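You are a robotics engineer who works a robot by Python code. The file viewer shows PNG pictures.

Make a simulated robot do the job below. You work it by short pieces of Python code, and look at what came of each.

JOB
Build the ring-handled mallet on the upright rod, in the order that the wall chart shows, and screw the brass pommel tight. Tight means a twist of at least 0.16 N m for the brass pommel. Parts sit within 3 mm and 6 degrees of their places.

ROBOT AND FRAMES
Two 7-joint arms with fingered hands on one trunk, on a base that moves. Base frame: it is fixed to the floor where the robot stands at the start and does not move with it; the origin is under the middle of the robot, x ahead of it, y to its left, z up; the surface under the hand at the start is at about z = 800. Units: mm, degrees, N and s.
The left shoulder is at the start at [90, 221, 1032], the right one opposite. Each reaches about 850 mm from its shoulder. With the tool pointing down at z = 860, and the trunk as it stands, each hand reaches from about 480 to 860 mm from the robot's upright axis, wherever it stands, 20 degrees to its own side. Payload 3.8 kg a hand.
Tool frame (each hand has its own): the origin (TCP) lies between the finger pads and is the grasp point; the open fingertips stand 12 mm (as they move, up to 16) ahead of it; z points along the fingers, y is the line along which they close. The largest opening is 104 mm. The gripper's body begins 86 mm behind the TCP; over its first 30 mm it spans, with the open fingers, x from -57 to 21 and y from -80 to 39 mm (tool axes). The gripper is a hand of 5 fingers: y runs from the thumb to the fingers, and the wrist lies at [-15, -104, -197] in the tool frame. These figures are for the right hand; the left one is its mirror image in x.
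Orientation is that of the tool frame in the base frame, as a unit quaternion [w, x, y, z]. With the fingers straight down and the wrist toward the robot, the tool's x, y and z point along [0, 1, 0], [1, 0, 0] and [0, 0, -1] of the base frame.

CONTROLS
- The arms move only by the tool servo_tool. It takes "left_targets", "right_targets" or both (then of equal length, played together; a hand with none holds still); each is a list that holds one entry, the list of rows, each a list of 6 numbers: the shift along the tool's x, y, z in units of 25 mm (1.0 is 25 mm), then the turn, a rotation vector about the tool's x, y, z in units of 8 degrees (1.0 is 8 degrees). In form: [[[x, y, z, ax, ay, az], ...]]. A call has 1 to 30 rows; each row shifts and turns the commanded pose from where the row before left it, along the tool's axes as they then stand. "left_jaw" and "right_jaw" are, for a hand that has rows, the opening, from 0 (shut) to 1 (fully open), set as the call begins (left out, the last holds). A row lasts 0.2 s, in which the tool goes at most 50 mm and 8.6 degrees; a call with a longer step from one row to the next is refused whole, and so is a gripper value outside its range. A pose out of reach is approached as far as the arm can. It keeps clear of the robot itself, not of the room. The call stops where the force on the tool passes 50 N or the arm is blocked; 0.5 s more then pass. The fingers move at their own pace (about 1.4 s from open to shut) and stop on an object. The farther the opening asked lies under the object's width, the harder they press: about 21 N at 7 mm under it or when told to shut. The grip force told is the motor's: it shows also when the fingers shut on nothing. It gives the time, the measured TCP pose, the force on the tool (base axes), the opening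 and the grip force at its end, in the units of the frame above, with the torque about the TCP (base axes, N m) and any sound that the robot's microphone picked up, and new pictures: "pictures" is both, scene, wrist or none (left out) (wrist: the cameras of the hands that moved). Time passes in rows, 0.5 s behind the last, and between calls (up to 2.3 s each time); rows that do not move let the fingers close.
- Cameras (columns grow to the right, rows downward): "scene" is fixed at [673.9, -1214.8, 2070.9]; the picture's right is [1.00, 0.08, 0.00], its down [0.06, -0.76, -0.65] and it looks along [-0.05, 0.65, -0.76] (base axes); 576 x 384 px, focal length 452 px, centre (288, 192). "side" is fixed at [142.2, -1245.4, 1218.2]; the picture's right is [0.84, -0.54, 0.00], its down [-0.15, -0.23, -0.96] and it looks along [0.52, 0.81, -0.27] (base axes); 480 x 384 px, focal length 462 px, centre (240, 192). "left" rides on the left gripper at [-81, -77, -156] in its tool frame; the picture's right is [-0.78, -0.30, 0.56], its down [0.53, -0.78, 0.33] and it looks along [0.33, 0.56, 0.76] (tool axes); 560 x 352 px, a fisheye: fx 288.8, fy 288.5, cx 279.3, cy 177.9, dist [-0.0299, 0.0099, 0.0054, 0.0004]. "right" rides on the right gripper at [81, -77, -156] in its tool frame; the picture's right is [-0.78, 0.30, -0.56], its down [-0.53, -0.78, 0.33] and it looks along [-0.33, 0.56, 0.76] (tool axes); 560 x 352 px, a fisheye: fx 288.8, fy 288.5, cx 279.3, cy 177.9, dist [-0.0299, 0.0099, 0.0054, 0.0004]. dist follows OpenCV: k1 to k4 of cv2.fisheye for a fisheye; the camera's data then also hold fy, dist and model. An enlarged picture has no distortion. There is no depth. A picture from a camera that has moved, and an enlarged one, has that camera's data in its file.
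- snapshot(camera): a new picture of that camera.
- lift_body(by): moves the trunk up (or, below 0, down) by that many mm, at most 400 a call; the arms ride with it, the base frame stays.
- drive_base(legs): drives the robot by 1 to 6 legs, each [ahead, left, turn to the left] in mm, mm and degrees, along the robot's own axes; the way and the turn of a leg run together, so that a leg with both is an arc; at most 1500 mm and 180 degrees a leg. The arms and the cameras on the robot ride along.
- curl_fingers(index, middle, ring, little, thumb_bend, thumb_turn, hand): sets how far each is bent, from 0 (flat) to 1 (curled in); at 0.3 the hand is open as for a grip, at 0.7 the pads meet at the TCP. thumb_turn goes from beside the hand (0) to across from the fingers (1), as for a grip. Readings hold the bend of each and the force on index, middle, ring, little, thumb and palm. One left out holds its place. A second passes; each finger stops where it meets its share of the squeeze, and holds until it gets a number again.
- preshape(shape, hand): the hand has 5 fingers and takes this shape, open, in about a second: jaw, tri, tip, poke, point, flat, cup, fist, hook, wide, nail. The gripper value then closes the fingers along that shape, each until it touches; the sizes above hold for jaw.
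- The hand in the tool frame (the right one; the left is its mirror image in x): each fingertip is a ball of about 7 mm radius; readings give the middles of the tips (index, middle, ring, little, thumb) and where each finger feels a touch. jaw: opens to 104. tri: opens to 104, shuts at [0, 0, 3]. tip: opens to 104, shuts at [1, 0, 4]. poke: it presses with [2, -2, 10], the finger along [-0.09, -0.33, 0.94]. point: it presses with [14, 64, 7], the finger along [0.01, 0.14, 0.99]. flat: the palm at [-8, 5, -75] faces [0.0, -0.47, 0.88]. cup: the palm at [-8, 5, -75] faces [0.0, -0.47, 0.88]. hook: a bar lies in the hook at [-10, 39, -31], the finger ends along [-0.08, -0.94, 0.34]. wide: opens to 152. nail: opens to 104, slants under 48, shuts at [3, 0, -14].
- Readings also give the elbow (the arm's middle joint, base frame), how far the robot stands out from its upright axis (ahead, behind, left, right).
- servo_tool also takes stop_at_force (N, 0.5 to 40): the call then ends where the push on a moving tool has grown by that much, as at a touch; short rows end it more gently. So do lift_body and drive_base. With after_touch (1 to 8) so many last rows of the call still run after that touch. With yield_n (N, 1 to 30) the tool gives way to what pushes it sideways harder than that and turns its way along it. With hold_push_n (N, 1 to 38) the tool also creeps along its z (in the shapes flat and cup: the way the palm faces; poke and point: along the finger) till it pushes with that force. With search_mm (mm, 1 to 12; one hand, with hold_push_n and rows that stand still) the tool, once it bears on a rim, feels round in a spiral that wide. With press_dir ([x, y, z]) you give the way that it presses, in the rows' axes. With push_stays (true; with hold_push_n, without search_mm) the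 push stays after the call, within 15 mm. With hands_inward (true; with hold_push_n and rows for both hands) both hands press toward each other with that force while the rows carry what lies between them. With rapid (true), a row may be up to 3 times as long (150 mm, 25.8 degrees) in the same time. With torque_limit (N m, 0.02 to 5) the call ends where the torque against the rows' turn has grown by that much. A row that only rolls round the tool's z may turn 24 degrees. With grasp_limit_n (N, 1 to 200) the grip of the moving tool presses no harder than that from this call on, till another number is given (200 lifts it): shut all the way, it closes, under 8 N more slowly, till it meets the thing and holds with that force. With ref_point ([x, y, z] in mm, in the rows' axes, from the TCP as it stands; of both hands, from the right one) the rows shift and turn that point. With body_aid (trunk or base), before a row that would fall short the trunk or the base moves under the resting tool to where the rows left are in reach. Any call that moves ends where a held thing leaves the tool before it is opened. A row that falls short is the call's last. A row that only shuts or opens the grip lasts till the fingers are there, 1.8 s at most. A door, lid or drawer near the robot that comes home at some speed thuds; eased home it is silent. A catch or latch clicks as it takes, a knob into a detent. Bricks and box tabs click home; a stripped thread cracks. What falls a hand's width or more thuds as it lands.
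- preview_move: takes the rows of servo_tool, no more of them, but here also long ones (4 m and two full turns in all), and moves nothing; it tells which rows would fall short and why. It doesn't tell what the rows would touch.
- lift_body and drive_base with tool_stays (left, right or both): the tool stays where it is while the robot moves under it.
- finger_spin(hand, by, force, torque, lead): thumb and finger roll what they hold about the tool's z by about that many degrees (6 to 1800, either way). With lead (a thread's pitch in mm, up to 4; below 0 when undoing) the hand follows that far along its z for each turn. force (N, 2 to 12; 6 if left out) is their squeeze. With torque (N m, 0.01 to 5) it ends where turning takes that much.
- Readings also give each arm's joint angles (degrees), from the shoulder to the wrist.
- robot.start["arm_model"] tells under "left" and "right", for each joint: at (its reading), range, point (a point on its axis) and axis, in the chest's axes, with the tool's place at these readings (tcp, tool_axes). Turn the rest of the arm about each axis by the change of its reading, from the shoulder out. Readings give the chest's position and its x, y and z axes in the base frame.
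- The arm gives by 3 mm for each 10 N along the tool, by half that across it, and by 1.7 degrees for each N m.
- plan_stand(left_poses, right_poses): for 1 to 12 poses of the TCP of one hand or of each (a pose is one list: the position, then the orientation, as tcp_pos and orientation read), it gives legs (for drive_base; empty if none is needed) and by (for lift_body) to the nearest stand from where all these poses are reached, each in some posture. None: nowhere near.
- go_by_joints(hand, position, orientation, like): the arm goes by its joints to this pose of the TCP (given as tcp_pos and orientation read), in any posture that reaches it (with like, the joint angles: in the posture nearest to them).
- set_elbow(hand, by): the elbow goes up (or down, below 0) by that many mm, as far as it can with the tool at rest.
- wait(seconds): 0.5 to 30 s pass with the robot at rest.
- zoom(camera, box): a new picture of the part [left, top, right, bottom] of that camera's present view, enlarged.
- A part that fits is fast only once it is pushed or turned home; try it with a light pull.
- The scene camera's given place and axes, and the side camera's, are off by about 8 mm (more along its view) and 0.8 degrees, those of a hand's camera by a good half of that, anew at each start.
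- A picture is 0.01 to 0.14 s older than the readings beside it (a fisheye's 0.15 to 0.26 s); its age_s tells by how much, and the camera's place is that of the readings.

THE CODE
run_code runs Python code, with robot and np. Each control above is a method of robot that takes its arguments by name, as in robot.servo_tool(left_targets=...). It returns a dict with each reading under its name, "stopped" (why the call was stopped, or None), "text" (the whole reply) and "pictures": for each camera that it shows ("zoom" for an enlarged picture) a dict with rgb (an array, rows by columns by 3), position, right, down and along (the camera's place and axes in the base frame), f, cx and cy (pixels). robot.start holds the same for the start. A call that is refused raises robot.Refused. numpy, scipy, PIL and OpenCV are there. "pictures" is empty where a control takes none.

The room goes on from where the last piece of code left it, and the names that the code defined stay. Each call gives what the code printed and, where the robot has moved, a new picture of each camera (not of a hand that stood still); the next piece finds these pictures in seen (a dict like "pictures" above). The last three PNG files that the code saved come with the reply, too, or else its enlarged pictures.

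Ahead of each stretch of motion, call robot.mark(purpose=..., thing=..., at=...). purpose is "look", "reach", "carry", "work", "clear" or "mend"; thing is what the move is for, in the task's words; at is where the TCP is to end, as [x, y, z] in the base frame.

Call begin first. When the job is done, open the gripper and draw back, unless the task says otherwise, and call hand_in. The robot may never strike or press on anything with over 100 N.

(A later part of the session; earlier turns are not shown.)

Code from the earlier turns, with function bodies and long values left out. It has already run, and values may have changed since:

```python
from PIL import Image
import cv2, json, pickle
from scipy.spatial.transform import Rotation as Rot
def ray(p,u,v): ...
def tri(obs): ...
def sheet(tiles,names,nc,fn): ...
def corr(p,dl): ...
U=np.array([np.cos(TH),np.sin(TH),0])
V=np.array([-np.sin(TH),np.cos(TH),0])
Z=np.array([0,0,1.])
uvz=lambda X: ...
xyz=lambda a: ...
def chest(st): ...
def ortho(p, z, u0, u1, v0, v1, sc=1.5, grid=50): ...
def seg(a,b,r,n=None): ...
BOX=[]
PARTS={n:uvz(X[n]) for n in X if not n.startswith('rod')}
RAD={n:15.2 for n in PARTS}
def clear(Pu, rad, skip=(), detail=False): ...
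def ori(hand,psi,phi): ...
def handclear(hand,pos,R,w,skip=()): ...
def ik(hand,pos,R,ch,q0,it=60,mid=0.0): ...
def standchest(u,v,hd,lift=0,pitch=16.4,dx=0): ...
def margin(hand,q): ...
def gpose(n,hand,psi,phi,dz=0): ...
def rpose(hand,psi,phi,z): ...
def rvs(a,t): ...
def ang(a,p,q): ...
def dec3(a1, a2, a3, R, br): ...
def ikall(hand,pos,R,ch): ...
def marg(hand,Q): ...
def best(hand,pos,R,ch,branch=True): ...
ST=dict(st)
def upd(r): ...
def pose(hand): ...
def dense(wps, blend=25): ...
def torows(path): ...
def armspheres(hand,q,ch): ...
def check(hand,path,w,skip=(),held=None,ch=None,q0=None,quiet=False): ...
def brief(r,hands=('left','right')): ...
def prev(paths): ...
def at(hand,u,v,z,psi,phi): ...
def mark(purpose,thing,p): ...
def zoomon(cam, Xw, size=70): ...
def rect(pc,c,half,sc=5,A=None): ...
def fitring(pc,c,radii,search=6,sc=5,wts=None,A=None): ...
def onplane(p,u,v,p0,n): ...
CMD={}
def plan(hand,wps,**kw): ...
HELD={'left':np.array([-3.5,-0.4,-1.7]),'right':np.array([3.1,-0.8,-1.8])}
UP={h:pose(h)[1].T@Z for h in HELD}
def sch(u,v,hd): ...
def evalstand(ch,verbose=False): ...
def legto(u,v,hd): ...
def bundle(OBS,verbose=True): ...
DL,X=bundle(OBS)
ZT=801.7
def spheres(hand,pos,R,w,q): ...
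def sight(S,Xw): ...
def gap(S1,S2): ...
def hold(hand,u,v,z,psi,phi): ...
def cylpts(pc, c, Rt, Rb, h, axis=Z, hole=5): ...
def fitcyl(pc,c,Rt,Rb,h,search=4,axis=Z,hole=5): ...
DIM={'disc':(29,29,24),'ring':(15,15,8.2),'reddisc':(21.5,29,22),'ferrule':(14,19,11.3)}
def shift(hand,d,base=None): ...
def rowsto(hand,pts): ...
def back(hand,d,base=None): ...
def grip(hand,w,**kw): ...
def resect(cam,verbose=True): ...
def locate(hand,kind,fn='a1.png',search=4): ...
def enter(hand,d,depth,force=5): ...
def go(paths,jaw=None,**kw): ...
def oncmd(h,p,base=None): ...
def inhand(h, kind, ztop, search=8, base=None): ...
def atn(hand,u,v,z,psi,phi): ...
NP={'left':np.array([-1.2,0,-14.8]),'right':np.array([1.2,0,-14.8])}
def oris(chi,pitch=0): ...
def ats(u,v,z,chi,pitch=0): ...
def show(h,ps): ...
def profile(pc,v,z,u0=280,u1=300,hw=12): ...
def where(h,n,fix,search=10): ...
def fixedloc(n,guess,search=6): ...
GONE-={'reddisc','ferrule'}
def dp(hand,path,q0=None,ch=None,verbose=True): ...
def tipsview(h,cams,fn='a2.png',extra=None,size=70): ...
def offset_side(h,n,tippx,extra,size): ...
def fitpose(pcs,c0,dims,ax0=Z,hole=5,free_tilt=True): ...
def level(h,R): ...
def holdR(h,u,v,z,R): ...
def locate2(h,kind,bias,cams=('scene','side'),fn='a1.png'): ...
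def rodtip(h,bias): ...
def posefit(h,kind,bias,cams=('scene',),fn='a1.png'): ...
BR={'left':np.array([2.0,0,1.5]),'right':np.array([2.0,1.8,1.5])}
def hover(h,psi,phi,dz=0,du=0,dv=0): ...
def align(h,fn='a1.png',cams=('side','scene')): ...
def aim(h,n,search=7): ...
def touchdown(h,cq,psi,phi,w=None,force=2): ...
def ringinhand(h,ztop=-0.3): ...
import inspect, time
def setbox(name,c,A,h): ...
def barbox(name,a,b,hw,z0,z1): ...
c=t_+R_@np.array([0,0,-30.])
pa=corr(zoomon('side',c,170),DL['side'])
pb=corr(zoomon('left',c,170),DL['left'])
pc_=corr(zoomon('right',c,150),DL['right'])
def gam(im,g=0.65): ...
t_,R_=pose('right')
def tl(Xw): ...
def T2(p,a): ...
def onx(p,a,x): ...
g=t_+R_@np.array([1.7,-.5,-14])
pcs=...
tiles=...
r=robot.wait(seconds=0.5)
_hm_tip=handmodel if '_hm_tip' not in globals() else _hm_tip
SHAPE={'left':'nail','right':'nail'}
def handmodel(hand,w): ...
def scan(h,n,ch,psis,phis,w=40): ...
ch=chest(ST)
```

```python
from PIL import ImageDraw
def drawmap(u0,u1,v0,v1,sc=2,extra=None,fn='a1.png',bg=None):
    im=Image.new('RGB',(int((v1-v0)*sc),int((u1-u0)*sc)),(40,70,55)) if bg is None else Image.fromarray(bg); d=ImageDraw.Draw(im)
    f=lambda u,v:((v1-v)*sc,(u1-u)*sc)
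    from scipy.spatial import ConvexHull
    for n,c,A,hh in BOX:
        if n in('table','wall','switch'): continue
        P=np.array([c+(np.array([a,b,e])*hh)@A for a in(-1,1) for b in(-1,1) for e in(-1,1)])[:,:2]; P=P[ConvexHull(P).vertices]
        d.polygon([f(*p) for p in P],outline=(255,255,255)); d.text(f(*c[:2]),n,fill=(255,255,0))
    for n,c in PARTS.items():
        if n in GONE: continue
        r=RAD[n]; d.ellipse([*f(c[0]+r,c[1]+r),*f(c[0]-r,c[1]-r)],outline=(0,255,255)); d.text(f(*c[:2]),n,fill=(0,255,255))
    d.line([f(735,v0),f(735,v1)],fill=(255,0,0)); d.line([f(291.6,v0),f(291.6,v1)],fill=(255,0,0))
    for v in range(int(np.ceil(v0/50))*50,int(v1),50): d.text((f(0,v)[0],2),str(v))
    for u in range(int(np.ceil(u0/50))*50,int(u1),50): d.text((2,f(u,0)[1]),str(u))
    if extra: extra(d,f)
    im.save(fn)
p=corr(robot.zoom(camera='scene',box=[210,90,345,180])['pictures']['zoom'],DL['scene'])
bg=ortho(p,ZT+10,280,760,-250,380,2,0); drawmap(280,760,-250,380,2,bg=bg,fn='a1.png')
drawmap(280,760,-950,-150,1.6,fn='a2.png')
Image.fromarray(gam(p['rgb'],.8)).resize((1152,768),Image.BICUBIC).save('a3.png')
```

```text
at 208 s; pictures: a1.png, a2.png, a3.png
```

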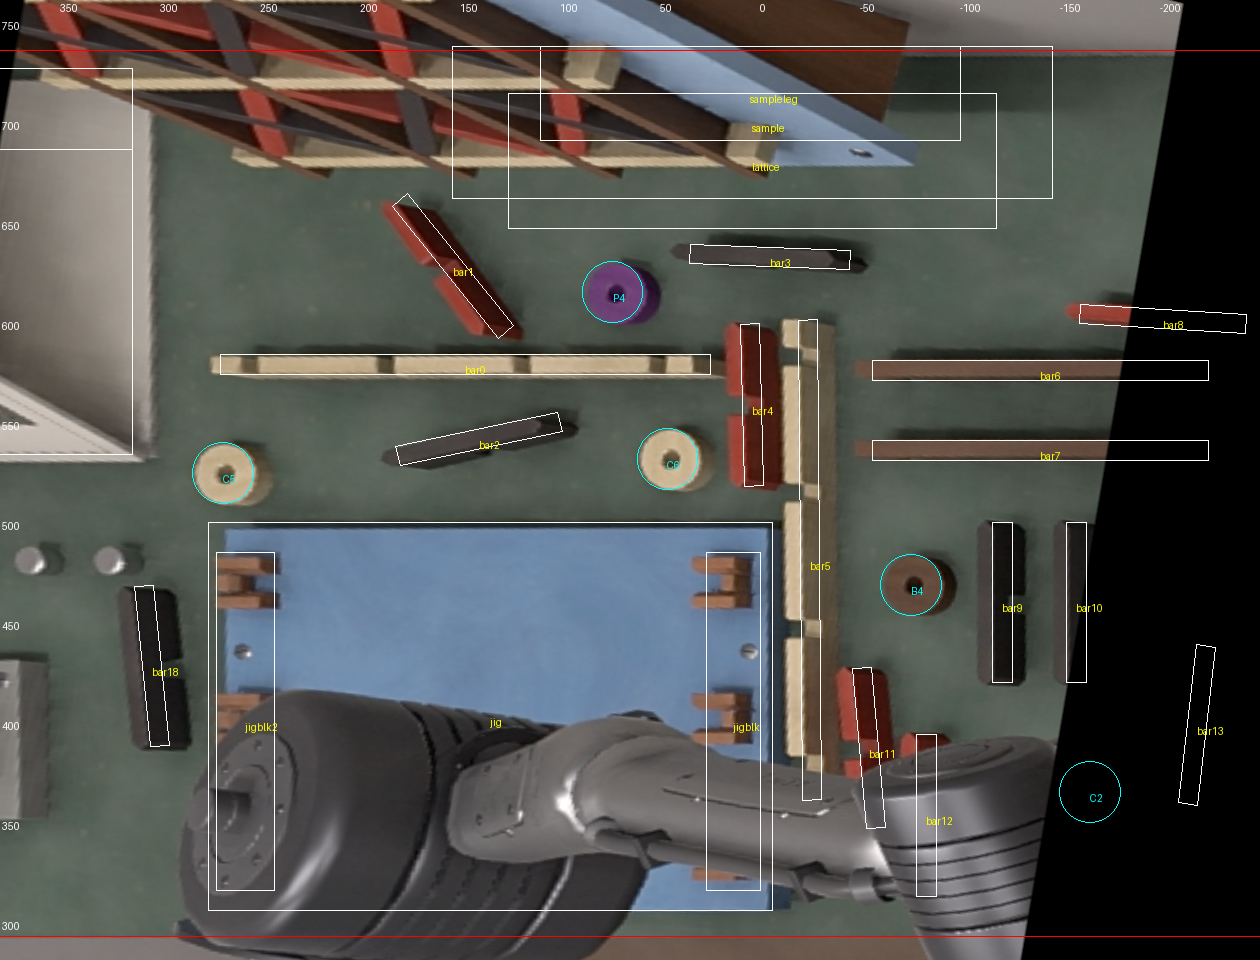

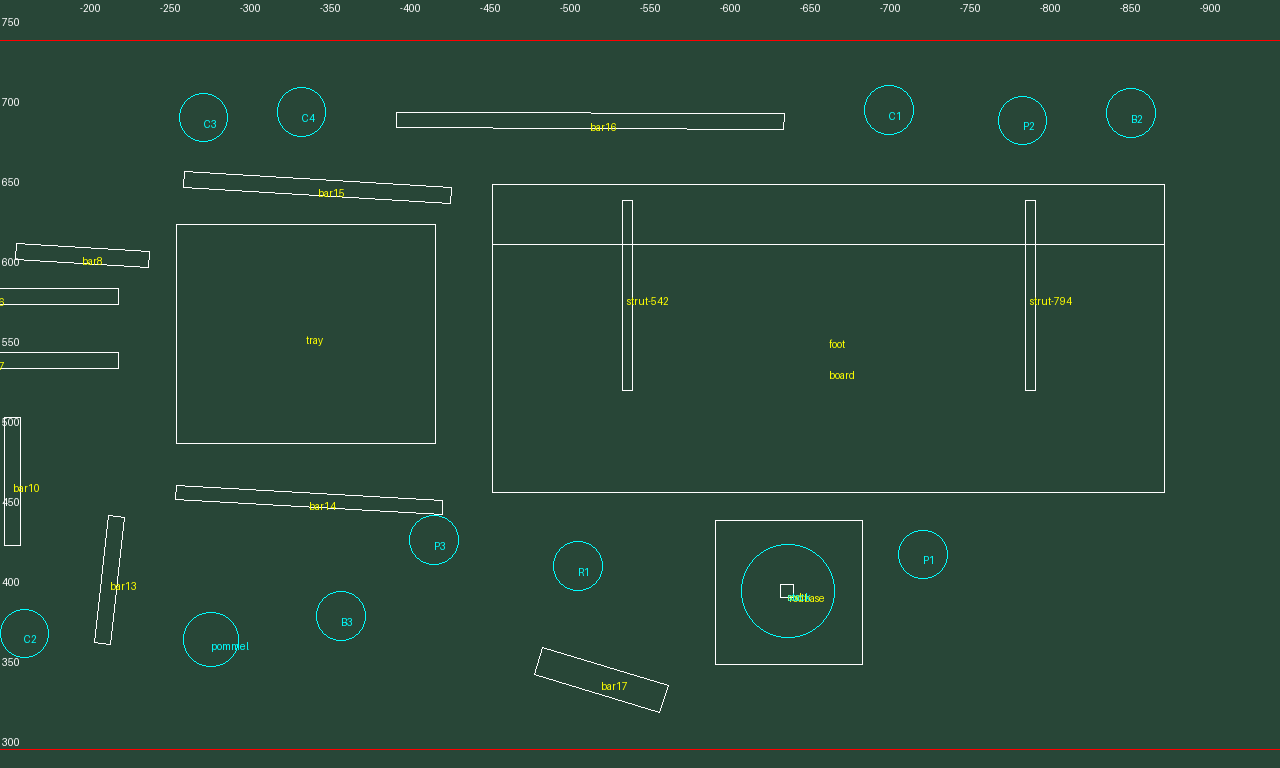

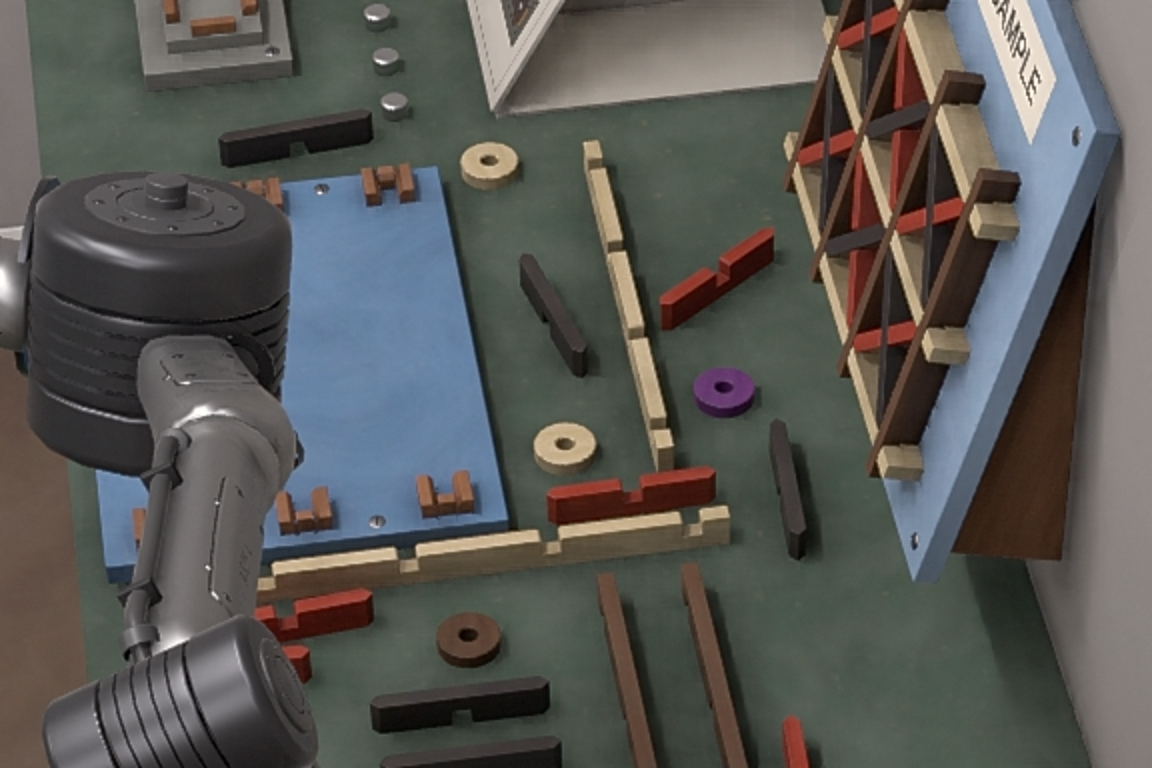

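```python
h='left'; psi,phi=-88,-12
cq=uvz(X['P3'])-BR[h]
w0=shift(h,[-2,45,8]); 
pth=plan(h,[w0,atn(h,cq[0]-12,cq[1]-8,885,psi,phi),atn(h,cq[0]-1,cq[1],828,psi,phi)])
res=check(h,pth,42,skip=('P3',)); dp(h,pth); prev({h:pth})
SHAPE[h]='tip'; print(handclear(h,*CMD[h],104)); SHAPE[h]='nail'
```

```text
left 11 rows {'hand': ((15.1, 'tip', 'bar14'), 11), 'arm': (152, 'jigblk', 11), 'margin': [23, 29, 34, 37, 34, 31, 29, 28, 29, 32, 33], 'q': [68.0, 44.0, -84.0, 111.0, 58.0, -46.0, -8.0]}
cost 1064 max step 7 min margin 23 min|q6| 48 end [63, 43, -79, 111, 57, -49, -10]
preview: every row is in reach
left fingertips at the last pose, as now bent (base frame): [[516.0, -310.0, 809.0], [511.0, -303.0, 870.0], [524.0, -297.0, 881.0], [534.0, -293.0, 888.0], [515.0, -300.0, 810.0]]
(39.6, 'curl', 'rod')
at 210 s; pictures: scene, side
```

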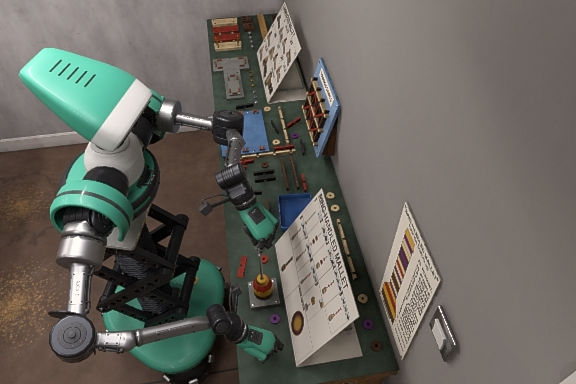

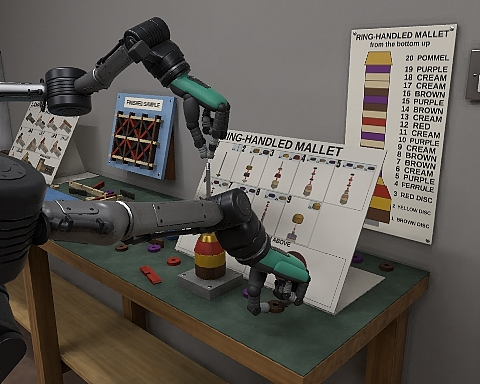

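```python
h='left'
mark('mend','purple ring',pth[-1][0])
r=upd(robot.preshape(shape='nail',hand=h))
r=go({h:pth},{h:40}); print(ST['left_fingertips'],ST['right_gripper_width'],ST['right_gripper_force'],ST['right_touch'])
cq2,vis,s_=aim(h,'P3')
c=X['P3']; pa=zoomon('side',c+10*Z,140); pb=zoomon('left',c,130)
Image.fromarray(gam(pa['rgb'],.8)).resize((960,768),Image.BICUBIC).save('a1.png'); Image.fromarray(gam(pb['rgb'],.8)).resize((700,700),Image.BICUBIC).save('a2.png'); Image.fromarray(vis).save('a3.png')
```

```text
t 214.0 stopped None []
left pinch uvz [ 425.9 -421.1  808.7] F [-0.2, -0.4, -1.0] T [-0.01, 0.04, 0.03] w 40.6 gf 0.0 ff [0.0, 0.1, 0.1, 0.0, 0.0, 0.0] q [65.0, 44.0, -81.0, 110.0, 57.0, -47.0, -9.0] elbow [ 312.6   -1.4 1049.5]
  err left [ 0.8  0.6 -1.6] [-0.25, -0.15, 0.31]
[[-1.2, 26.8, -14.6], [9.0, -3.9, -47.4], [24.9, -7.1, -55.0], [35.7, -8.4, -61.4], [-1.4, -28.6, -14.7]] 23.9 8.4 [[2.4, 14.2, -12.5], None, None, None, [2.4, -15.7, -13.1]]
aim left P3 [ 419.8 -421.   806.9] map diff [-2.6  0.3 -3. ] score 0.96
at 214 s; pictures: scene, left, side, a1.png, a2.png, a3.png
```

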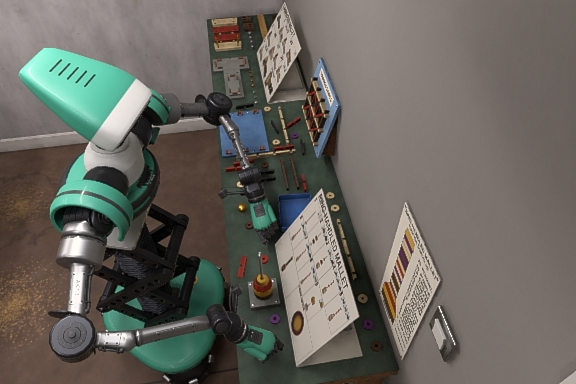

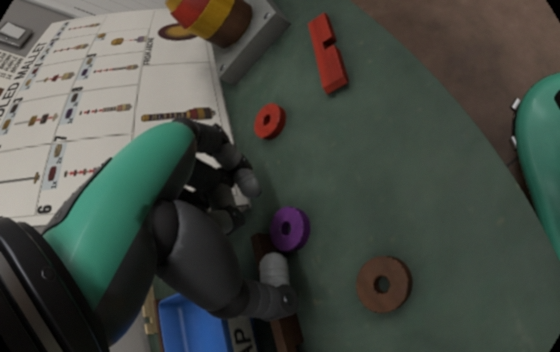

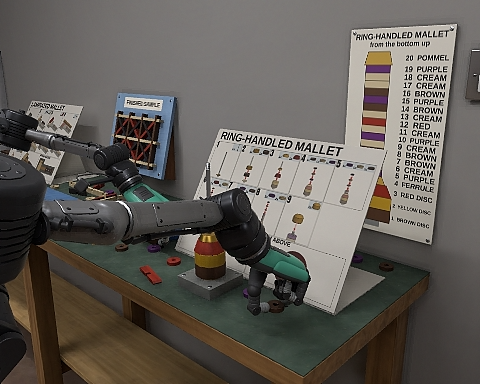

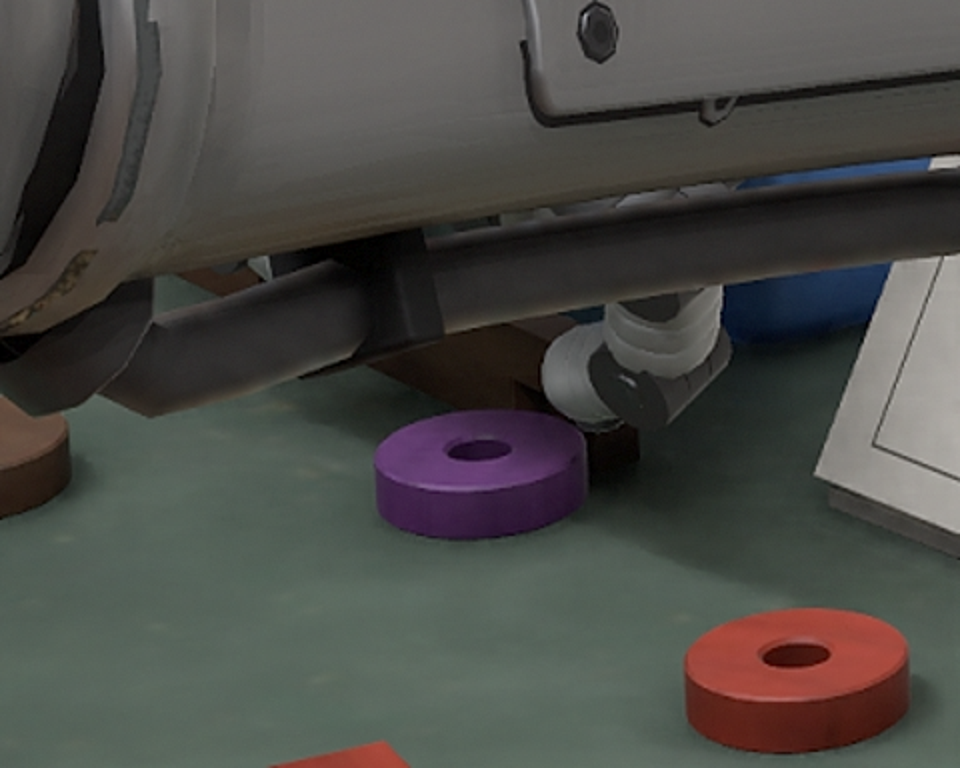

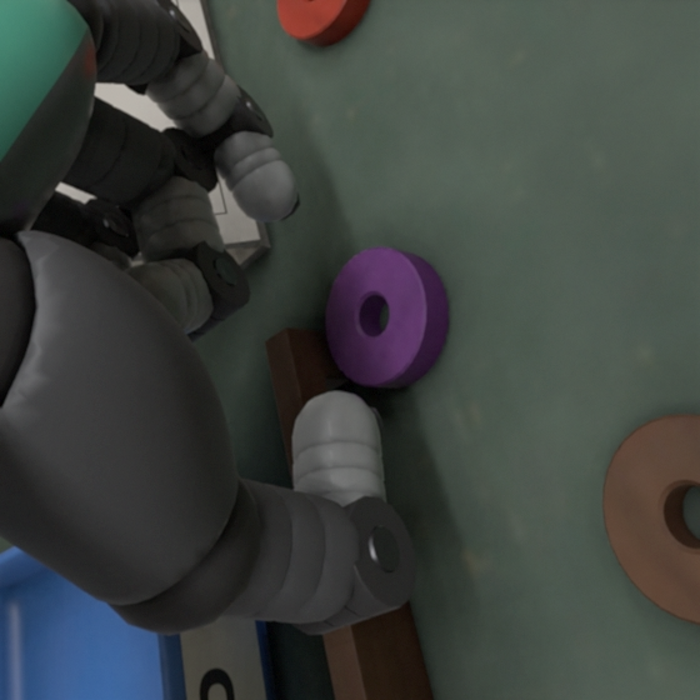

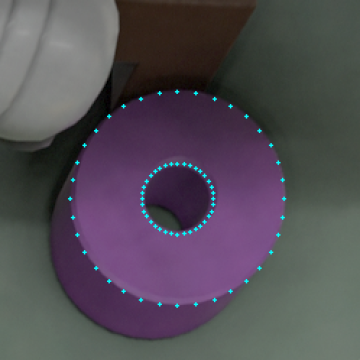

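```python
def touch_n(h,cq,psi,phi,z0=807.6,force=2.5):
    pth=plan(h,[atn(h,cq[0],cq[1],z0+13,psi,phi),atn(h,cq[0],cq[1],z0+5,psi,phi)+(0.6,)],n=3,blend=3)+[atn(h,cq[0],cq[1],z0+5-2.5*k,psi,phi) for k in range(1,5)]
    r=go({h:pth},stop_at_force=force); print('NP cmd',uvz(CMD[h][0]+CMD[h][1]@NP[h]),r.get(h+'_touch')); return r
def shut(h,F=8,push=3):
    R=CMD[h][1]; p0=pose(h)[0]
    r=upd(robot.servo_tool(**{h+'_targets':[[[0]*6]],h+'_jaw':0},grasp_limit_n=F,hold_push_n=push,press_dir=[float(a) for a in R.T@(-Z)])); brief(r,(h,))
    print('moved',uvz(pose(h)[0]-p0),r[h+'_fingertips'][0],r[h+'_fingertips'][4],r.get(h+'_touch')); return r
h='left'; psi,phi=-88,-12
mark('mend','purple ring',atn(h,cq2[0],cq2[1],808,psi,phi)[0])
r=touch_n(h,cq2,psi,phi,808.2)
tch=r.get('left_touch') or [None]*5
ok=r['stopped'] is not None and uvz(CMD[h][0]+CMD[h][1]@NP[h])[2]<811 and all(t is None for t in tch[1:4])
if ok: r=shut(h)
c=X['P3']; pa=zoomon('side',c+5*Z,100); pb=zoomon('left',c,90)
Image.fromarray(gam(pa['rgb'],.8)).resize((960,768),Image.BICUBIC).save('a1.png'); Image.fromarray(gam(pb['rgb'],.8)).resize((700,700),Image.BICUBIC).save('a2.png')
```

```text
t 215.9 stopped stopped in row 7 (left hand): the force on the tool changed by as much as was asked; the commanded pose now lies on the row's line, as far along as the tool got []
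left pinch uvz [ 426.6 -422.3  790.6] F [0.9, 0.7, 0.9] T [-0.04, 0.01, -0.01] w 40.4 gf 0.1 ff [1.6, 0.0, 0.0, 0.0, 0.0, 0.0] q [63.0, 43.0, -82.0, 108.0, 55.0, -45.0, -9.0] elbow [ 311.1   -3.8 1039.7]
  err left [ 1.2 -1.   5.1] [-0.36, -0.14, 0.3]
NP cmd [ 419.8 -421.   808.3] [[-5.4, 23.5, -6.5], None, None, None, None]
t 217.5 stopped None []
left pinch uvz [ 425.8 -421.8  792.2] F [-0.6, 0.4, 2.3] T [-0.02, 0.02, -0.04] w 24.3 gf 8.1 ff [9.5, 0.1, 0.0, 0.0, 8.6, 0.0] q [63.0, 43.0, -82.0, 108.0, 56.0, -45.0, -9.0] elbow [ 311.6   -2.6 1039.6]
moved [-0.9  0.5  1.6] [-2.4, 19.0, -13.6] [-1.9, -21.2, -15.5] [[-2.0, 14.3, -10.7], None, None, None, [-2.0, -15.9, -12.1]]
at 217 s; pictures: scene, left, side, a1.png, a2.png
```

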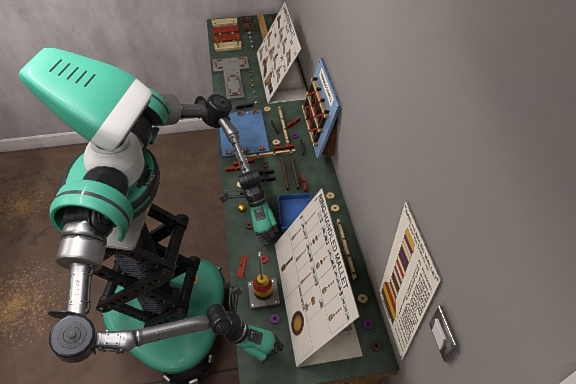

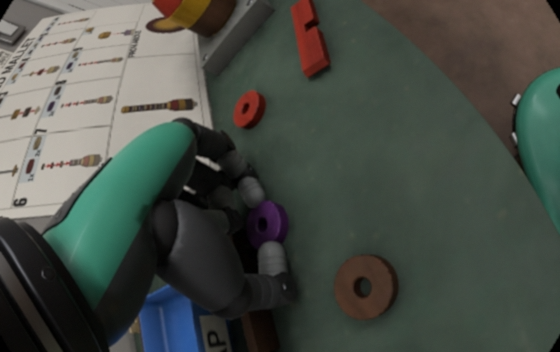

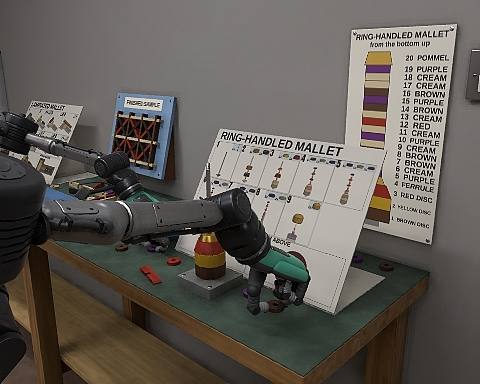

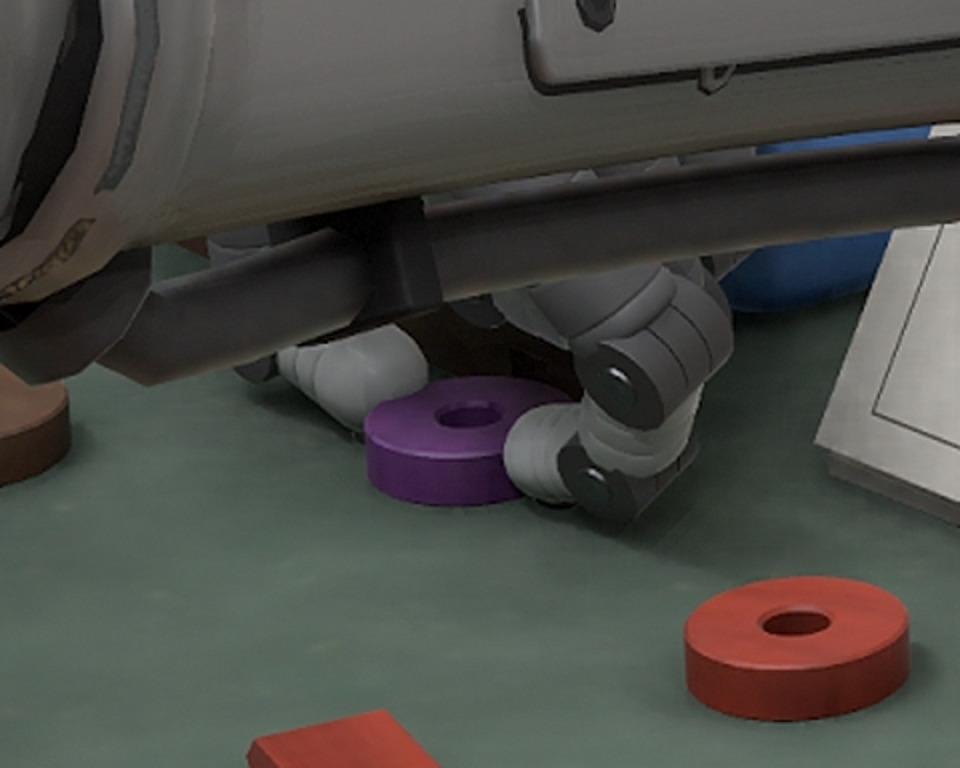

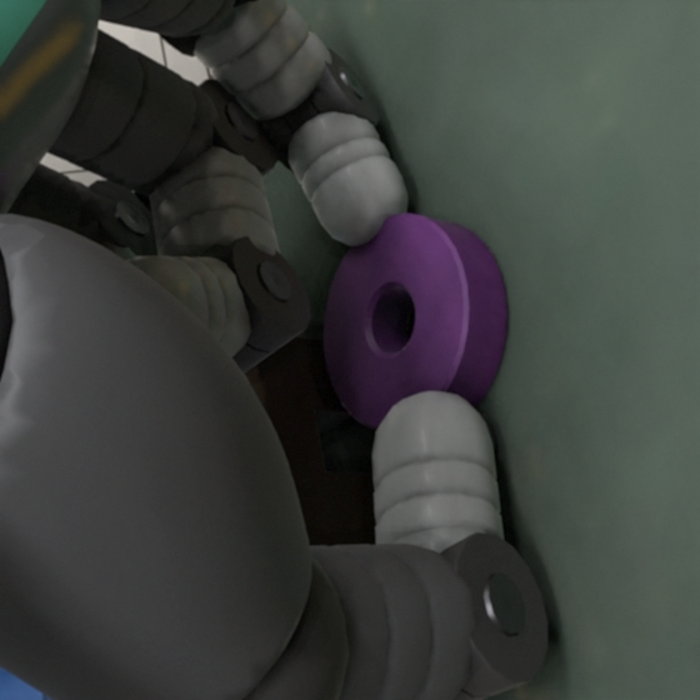

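```python
h='left'
UP[h]=CMD[h][1].T@Z; HELD[h]=NP[h]-1.3*UP[h]; GONE.add('P3')
def inhand(h,search=4):
    t_,R_=CMD[h]; c=t_+R_@HELD[h]; p=oncmd(h,zoomon(h,c,62)); a=R_@UP[h]
    e1=U-a*(U@a); e1/=np.linalg.norm(e1); A=np.stack([e1,np.cross(a,e1),a],1)
    c_,s_,vis=fitring(p,c,[4.9,14.8],search=search,A=A)
    c2,ax,sc_,tl_=fitpose([p],c_,DIM['ring'],ax0=a)
    print('in hand',R_.T@(c_-t_),round(s_,2),'| free fit',R_.T@(c2-t_),'tilt vs assumed (tool x,y)',np.round(np.degrees(R_.T@(ax-a)),1)[:2],sc_)
    return R_.T@(c_-t_),tl_[0]
_,v0=inhand(h)
pth=rowsto(h,[shift(h,d) for d in ([-.5,0,6],[-2,0,14],[-5,0,24],[-8,-1,34])])
mark('carry','purple ring',pth[-1][0])
r=go({h:pth}); print(r['left_fingertips'],r.get('left_touch'))
Hh,v1=inhand(h); sheet([v0,v1],['down','lifted'],2,'a1.png')
```

```text
in hand [ -0.9   0.2 -13. ] 0.82 | free fit [ -0.4   0.9 -12.2] tilt vs assumed (tool x,y) [-1.3 -1.2] [0.65]
t 219.0 stopped None []
left pinch uvz [ 417.3 -422.8  824.4] F [-0.2, -0.3, 0.2] T [-0.01, 0.03, -0.02] w 23.5 gf 7.5 ff [7.9, 0.0, 0.1, 0.1, 8.1, 0.0] q [65.0, 44.0, -80.0, 113.0, 57.0, -49.0, -7.0] elbow [ 313.4    1.9 1048.8]
  err left [-0.2 -0.4 -0.2] [-0.26, -0.27, 0.31]
[[-2.2, 19.0, -13.0], [10.0, -2.2, -58.6], [25.3, -5.0, -64.6], [36.5, -6.0, -69.4], [-1.9, -21.2, -15.5]] [[-1.7, 14.1, -12.2], None, None, None, [-2.4, -16.0, -12.0]]
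in hand [ -1.2   0.2 -13. ] 0.81 | free fit [  0.    1.6 -11.3] tilt vs assumed (tool x,y) [-1.7 -0.3] [0.57]
at 219 s; pictures: scene, left, side, a1.png
```

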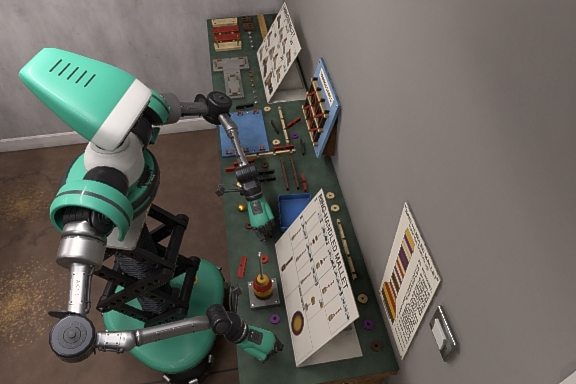

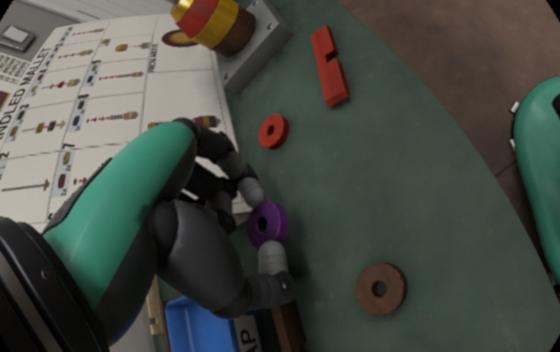

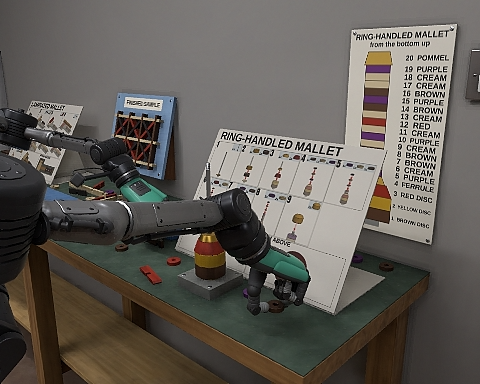

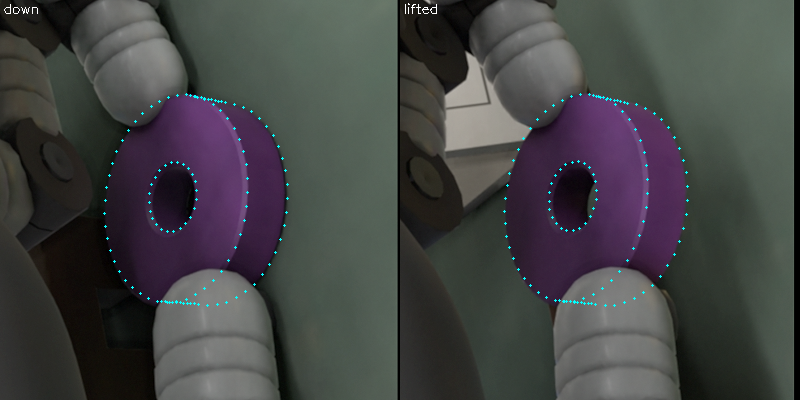

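```python
h='left'; HELD[h]=np.array([-1.2,0.2,-13.0])
CAMP={c:corr(seen[c],DL[c])['position'] for c in('side','scene')}
def visible(h,p,R,w=24):
    S,tag=handmodel(h,w); C=p+S[:,:3]@R.T; a=np.linspace(0,2*np.pi,24,endpoint=False); c=p+R@HELD[h]
    P=c+15*(np.cos(a)[:,None]*U+np.sin(a)[:,None]*V); out={}
    for n,o in CAMP.items():
        d=o-P; d/=np.linalg.norm(d,axis=1)[:,None]; t=np.maximum(0,((C[None]-P[:,None])*d[:,None]).sum(2)); dist=np.linalg.norm(P[:,None]+t[...,None]*d[:,None]-C[None],axis=2)
        out[n]=round(float((dist>S[:,3]).all(1).mean()),2)
    return out
ch=chest(ST)
for psi in range(-70,-5,10):
    p,R=hover(h,psi,-12); print(psi,visible(h,p,R),int(best(h,p,R,ch)[0]))
# rod against the hand, by lean; curled fingers as when shut
def rodroom(h,phi,shut_=True):
    S,tag=handmodel(h,24); S=S.copy()
    if shut_:
        S=S[tag!='curl']; L=[]
        for chn in [[(-8,33,-80),(-9,21,-34.6),(-10,-1,-39),(-9,-2,-59)],[(-28,29,-80),(-28,18,-37),(-27,-3,-45),(-25,-4,-66)]]:
            for a,b in zip(chn[:-1],chn[1:]): L+=seg(a,b,8)
        L=np.array(L,float); L[:,0]*=(-1 if h=='left' else 1); S=np.vstack([S,L])
    R=ori(h,0,phi); P=(S[:,:3]-HELD[h])@R.T; g=np.hypot(P[:,0],P[:,1])-S[:,3]-4
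    return [(z,round(float(g[(P[:,2]-S[:,3]<z)&(P[:,2]>5)].min()),1)) for z in (20,30,45,60,80,100,130)]
for phi in (-12,0,10,20,26,32): print(phi,rodroom(h,phi))
```

```text
-70 {'side': 0.62, 'scene': 0.0} 23
-60 {'side': 0.62, 'scene': 0.21} 21
-50 {'side': 0.75, 'scene': 0.33} 18
-40 {'side': 0.71, 'scene': 0.38} 14
-30 {'side': 0.67, 'scene': 0.38} 10
-20 {'side': 0.67, 'scene': 0.5} 6
-10 {'side': 0.58, 'scene': 0.54} 2
-12 [(20, -6.3), (30, -7.9), (45, -9.8), (60, -9.8), (80, -10.4), (100, -10.4), (130, -10.4)]
0 [(20, -0.7), (30, -1.0), (45, -1.6), (60, -1.6), (80, -11.1), (100, -11.1), (130, -11.1)]
10 [(20, 3.6), (30, 3.6), (45, 3.6), (60, 3.6), (80, -10.2), (100, -10.2), (130, -10.2)]
20 [(20, 7.3), (30, 7.3), (45, 7.3), (60, 7.3), (80, 3.9), (100, 3.9), (130, 3.9)]
26 [(20, 9.2), (30, 9.2), (45, 9.2), (60, 9.2), (80, 9.2), (100, 9.2), (130, 9.2)]
32 [(20, 10.9), (30, 10.9), (45, 10.9), (60, 10.9), (80, 10.9), (100, 10.9), (130, 10.9)]
at 219 s; pictures: none, as the robot has not moved
```

```python
h='left'; psi,phi=-45,-12
pth=plan(h,[hold(h,400,-470,960,-75,phi),hover(h,psi-5,phi,14,0,55),hover(h,psi,phi,8,0,8),hover(h,psi,phi)],step=40)
res=check(h,pth,24); dp(h,pth)
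assert res['hand'][0][0]>3 and min(res['margin'])>8
mark('carry','purple ring',pth[-1][0])
r=go({h:pth}); print(r['left_fingertips'],r.get('left_touch'))
off,ax=align(h)
```

```text
left 11 rows {'hand': ((11.2, 'tip', 'rod'), 11), 'arm': (156, 'jigblk', 1), 'margin': [29, 27, 26, 26, 28, 32, 28, 23, 20, 15, 13], 'q': [91.0, -9.0, -72.0, 80.0, 45.0, -93.0, 46.0]}
cost 1298 max step 8 min margin 14 min|q6| 51 end [97, -8, -77, 80, 51, -89, 49]
t 221.6 stopped None []
left pinch uvz [ 392.7 -638.1 1039.8] F [0.3, -0.2, 0.4] T [0.01, 0.03, 0.02] w 23.5 gf 7.4 ff [7.7, 0.1, 0.0, 0.0, 7.7, 0.1] q [98.0, -8.0, -79.0, 80.0, 53.0, -88.0, 50.0] elbow [ 333.7 -265.2 1179.5]
  err left [ 0.8  0.2 -0.5] [-0.01, -0.26, 0.1]
[[-2.2, 19.0, -13.0], [10.0, -2.2, -58.6], [25.3, -5.0, -64.6], [36.5, -6.0, -69.4], [-1.9, -21.2, -15.5]] [[-1.9, 13.7, -12.0], None, None, None, [-1.5, -14.8, -12.6]]
ring middle - rod tip [-1.7  2.1 10.7] tilt [0.7, 0.0] [0.64, 0.47] | hand cam, in tool [ -1.3   0.1 -13. ] 0.85 bias [0.5 2.1 1.1]
at 222 s; pictures: scene, left, side, a1.png
```

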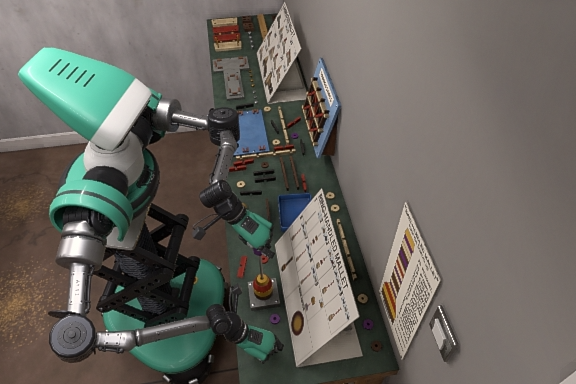

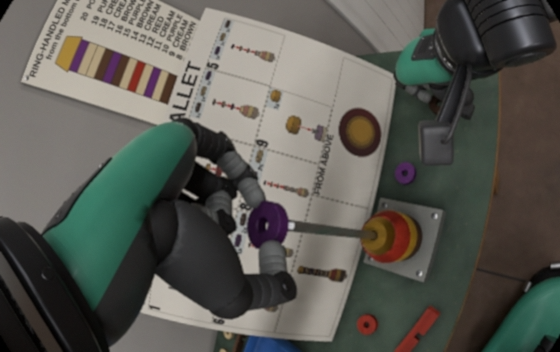

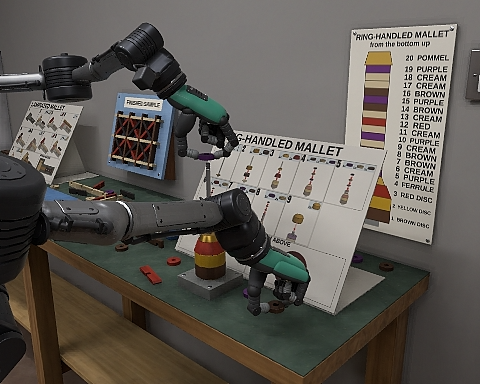

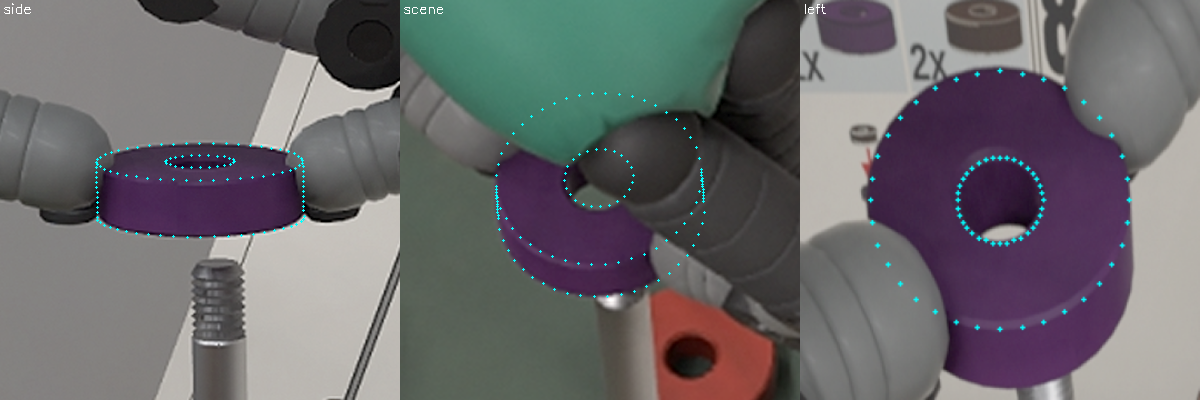

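```python
def seat(k): return 908.5+8.2*(k-4)
def threadpath(h,off,psi,phi0,zend,phi1=24,step=12):
    # commanded centre of the ring's top, corrected
    c=uvz(CMD[h][0]+CMD[h][1]@HELD[h])-np.array([off[0],off[1],0]); ztip=c[2]-4.1-off[2]   # rod tip in the commanded frame
    R0_=CMD[h][1]; dz=ztip-1043
    def P(z,phi):
        R=R0_@Rot.from_euler('y',(phi-phi0)*(1 if h=='right' else -1),degrees=True).as_matrix(); return xyz([c[0],c[1],z])-R@HELD[h],R
    ins=[-11.5,-8,-4,0,4]; L=[P(ztip-i,phi0) for i in ins]
    tot=1043-zend; i=4; ph=phi0
    while i<tot-1e-6:
        i2=min(tot,i+step); need=np.interp(i2,[4,10,22,50],[phi0,max(phi0,-4),max(phi0,8),phi1])
        while need-ph>8 and i2-i>2: i2-=1; need=np.interp(i2,[4,10,22,50],[phi0,max(phi0,-4),max(phi0,8),phi1])
        ph=min(need,ph+8); i=i2; L.append(P(ztip-i,ph))
    return L,ph
h='left'
L,ph=threadpath(h,off,-45,-12,seat(5)+3); pth=rowsto(h,L); res=check(h,pth,24,skip=('rod','stack')); dp(h,pth)
mark('carry','purple ring',pth[-1][0])
r=go({h:pth},stop_at_force=5); print(r['left_fingertips'],r.get('left_touch'))
c=CMD[h][0]+CMD[h][1]@HELD[h]; print(uvz(c))
pa=zoomon('side',c,100); pb=zoomon('left',c,90); pc_=zoomon('right',c,90)
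sheet([cv2.resize(gam(p['rgb'],.8),(500,int(500*p['rgb'].shape[0]/p['rgb'].shape[1])))[:400] for p in (pa,pb,pc_)],['side','left','right'],3,'a1.png')
```

```text
left 16 rows {'hand': ((58.6, 'curl', 'board'), 16), 'arm': (107, 'rod', 16), 'margin': [14, 15, 15, 15, 15, 18, 22, 25, 26, 29, 29, 29, 29, 29, 29, 29], 'q': [67.0, 6.0, -71.0, 86.0, 49.0, -59.0, 50.0]}
cost 319 max step 5 min margin 14 min|q6| 57 end [70, 7, -74, 86, 51, -57, 52]
t 228.1 stopped None []
left pinch uvz [ 385.6 -647.7  901.6] F [0.3, -1.0, 0.8] T [0.02, 0.02, -0.01] w 23.5 gf 8.3 ff [8.2, 0.1, 0.0, 0.1, 8.6, 0.0] q [80.0, 9.0, -85.0, 86.0, 57.0, -50.0, 59.0] elbow [ 350.9 -177.3 1080.3]
  err left [-0.6  0.2 -1. ] [0.01, -0.42, 0.28]
[[-2.6, 18.2, -14.1], [10.0, -2.2, -58.6], [25.3, -5.7, -65.9], [37.0, -5.3, -70.8], [-1.3, -20.8, -14.0]] [[-0.5, 13.8, -12.1], None, None, None, [-1.2, -15.2, -12.5]]
[ 390.4 -643.9  918.6]
at 228 s; pictures: scene, left, side, a1.png
```

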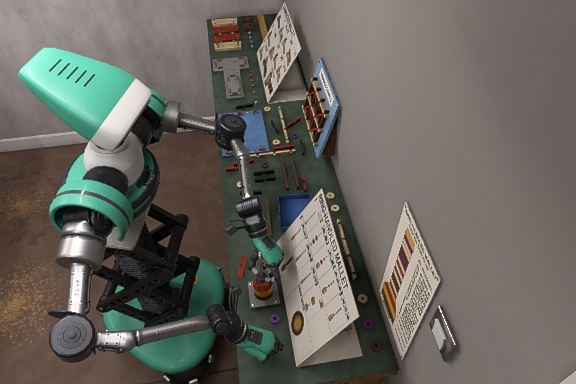

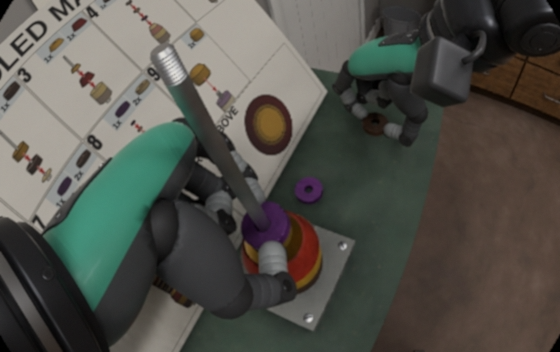

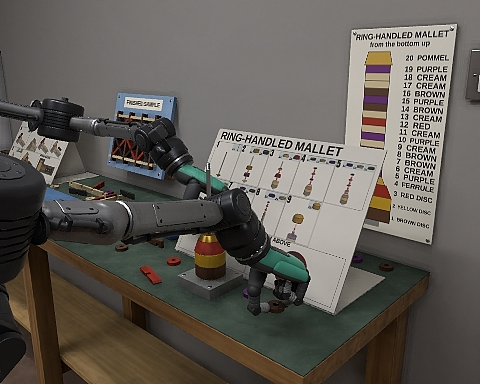

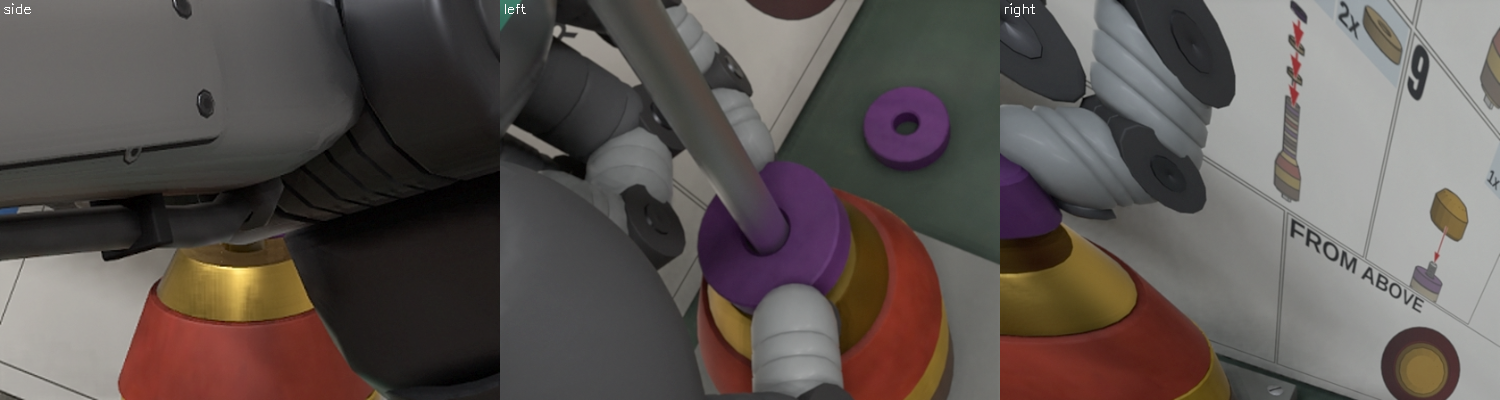

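```python
SHAPE['left']='tip'; ch=chest(ST)
def scant(h,n,ch,psis,phis,w=40):
    c=PARTS[n]
    for phi in phis:
        out=[]
        for psi in psis:
            p,R=at(h,c[0],c[1],ZT+8.2,psi,phi); m=best(h,p,R,ch)[0]; hc=handclear(h,p,R,w,(n,'table'))
            if m>5 and hc[0]>0: out.append(f'{psi}:{hc[0]}({hc[1]},{hc[2]}) m{int(m)}')
        print(n,h,'phi',phi,out)
scant('left','C6',ch,range(-120,121,10),(0,))
scant('left','P4',ch,range(-120,121,10),(0,-10))
scant('left','C3',ch,range(-120,121,10),(0,-10))
scant('left','C4',ch,range(-120,121,10),(0,-10))
scant('left','P1',ch,range(-120,121,10),(0,))
scant('right','P1',ch,range(-120,121,10),(0,))
SHAPE['left']='nail'
# where would a nail pinch fit close to C6 / P4 ?
def spots(h,n,ch,rng=40,st=6,psis=range(-135,136,15),phis=(-12,),top=8):
    c=PARTS[n]; out=[]
    for du in range(-rng,rng+1,st):
        for dv in range(-rng,rng+1,st):
            q=np.array([c[0]+du,c[1]+dv,ZT+4]); D,N=clear(q[None],15,(n,'table'))
            if D.min()<3: continue
            for psi in psis:
                for phi in phis:
                    p,R=atn(h,q[0],q[1],ZT+8.6,psi,phi); hc=handclear(h,p,R,38,(n,'table'))
                    if hc[0]>2: out.append((hc[0],du,dv,psi,phi,hc[1:],p,R))
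    out.sort(key=lambda a:-min(a[0],7)+0.05*np.hypot(a[1],a[2])); k=0
    for o in out:
        m=best(h,o[-2],o[-1],ch)[0]
        if m>8: print(n,o[:6],int(m)); k+=1
        if k>=top: break
t0=time.time(); spots('left','C6',ch,30); print(time.time()-t0)
```

```text
C6 left phi 0 ['-120:6.9(tip,bar4) m23', '-110:3.6(tip,bar4) m27', '-100:1.7(tip,bar4) m32', '-90:0.7(tip,bar4) m37', '-80:0.5(tip,bar4) m42', '-70:1.2(tip,bar4) m47', '-60:2.8(tip,bar4) m52', '-50:4.9(idx,bar4) m59', '-40:2.9(tip,jig) m55', '40:2.9(tip,jig) m36', '50:6.7(tip,jig) m37', '60:5.1(tip,bar4) m37', '70:3.1(tip,bar4) m32', '80:1.9(tip,bar4) m28', '90:1.4(tip,bar4) m26', '100:1.8(tip,bar4) m24', '110:2.5(cam,lattice) m22']
P4 left phi 0 []
P4 left phi -10 []
C3 left phi 0 ['40:2.1(idx,wall) m41', '50:6.0(idx,wall) m36']
C3 left phi -10 []
C4 left phi 0 []
C4 left phi -10 []
P1 left phi 0 []
P1 right phi 0 ['-30:2.9(cam,rod) m22', '-20:4.7(idx,board) m24', '-10:3.4(idx,board) m29', '0:3.4(idx,board) m34', '10:4.9(idx,board) m16', '20:7.7(idx,board) m24', '30:10.8(idx,board) m31', '40:7.8(tip,rodbase) m38', '50:3.6(tip,rodbase) m51', '60:1.7(tip,rodbase) m57', '70:0.9(tip,rodbase) m52', '80:0.6(tip,rodbase) m47', '120:0.8(wrist,strut-794) m25']
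C6 (7.8, 0, 24, -75, -12, ('idx', 'bar4')) 52
C6 (8.5, -12, 24, -90, -12, ('idx', 'bar4')) 44
C6 (8.8, 0, 30, -75, -12, ('thumb', 'jig')) 51
C6 (9.2, -12, 30, -90, -12, ('thumb', 'jig')) 44
C6 (6.4, 6, 24, -75, -12, ('tip', 'bar2')) 52
C6 (6.3, -6, 24, -90, -12, ('thumb', 'bar2')) 44
C6 (5.2, 6, 30, -75, -12, ('tip', 'bar2')) 51
C6 (5.1, -6, 30, -90, -12, ('thumb', 'bar2')) 44
6.273084878921509
at 228 s; pictures: none, as the robot has not moved
```

```python
h='left'; SHAPE[h]='tip'; psi,phi=-50,0
PARTS['stack']=np.array([390.8,-642.3,seat(5)])
cq=uvz(X['C6'])-np.array([2,0,0])
pth=plan(h,[shift(h,[20,26,14]),at(h,430,-520,950,-48,18),at(h,520,10,900,psi,phi),at(h,cq[0],cq[1],cq[2]+45,psi,phi),at(h,cq[0],cq[1],cq[2]+20,psi,phi)],step=46)
print(handclear(h,*CMD[h],104,('stack',)),handclear(h,*CMD[h],104,('stack','rod')))
res=check(h,pth[:5],104); res=check(h,pth,40); dp(h,pth); prev({h:pth})
```

```text
(2.5, 'curl', 'rod') (58.1, 'curl', 'board')
left 4 rows {'hand': ((7.8, 'curl', 'stack'), 1), 'arm': (123, 'rod', 1), 'margin': [34, 40, 46, 40], 'q': [80.0, 31.0, -76.0, 103.0, 66.0, -59.0, 44.0]}
left 19 rows {'hand': ((-10.2, 'tip', 'stack'), 1), 'arm': (123, 'rod', 1), 'margin': [34, 40, 46, 40, 36, 32, 28, 26, 25, 25, 26, 28, 31, 35, 40, 41, 34, 33, 32], 'q': [2.0, 92.0, -21.0, 86.0, 131.0, -42.0, -64.0]}
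cost 2552 max step 9 min margin 25 min|q6| 53 end [4, 50, 22, 86, 78, -78, -54]
preview: every row is in reach
left fingertips at the last pose, as now bent (base frame): [[513.0, 162.0, 847.0], [502.0, 183.0, 892.0], [509.0, 198.0, 899.0], [516.0, 208.0, 904.0], [481.0, 185.0, 847.0]]
at 228 s; pictures: scene, side
```

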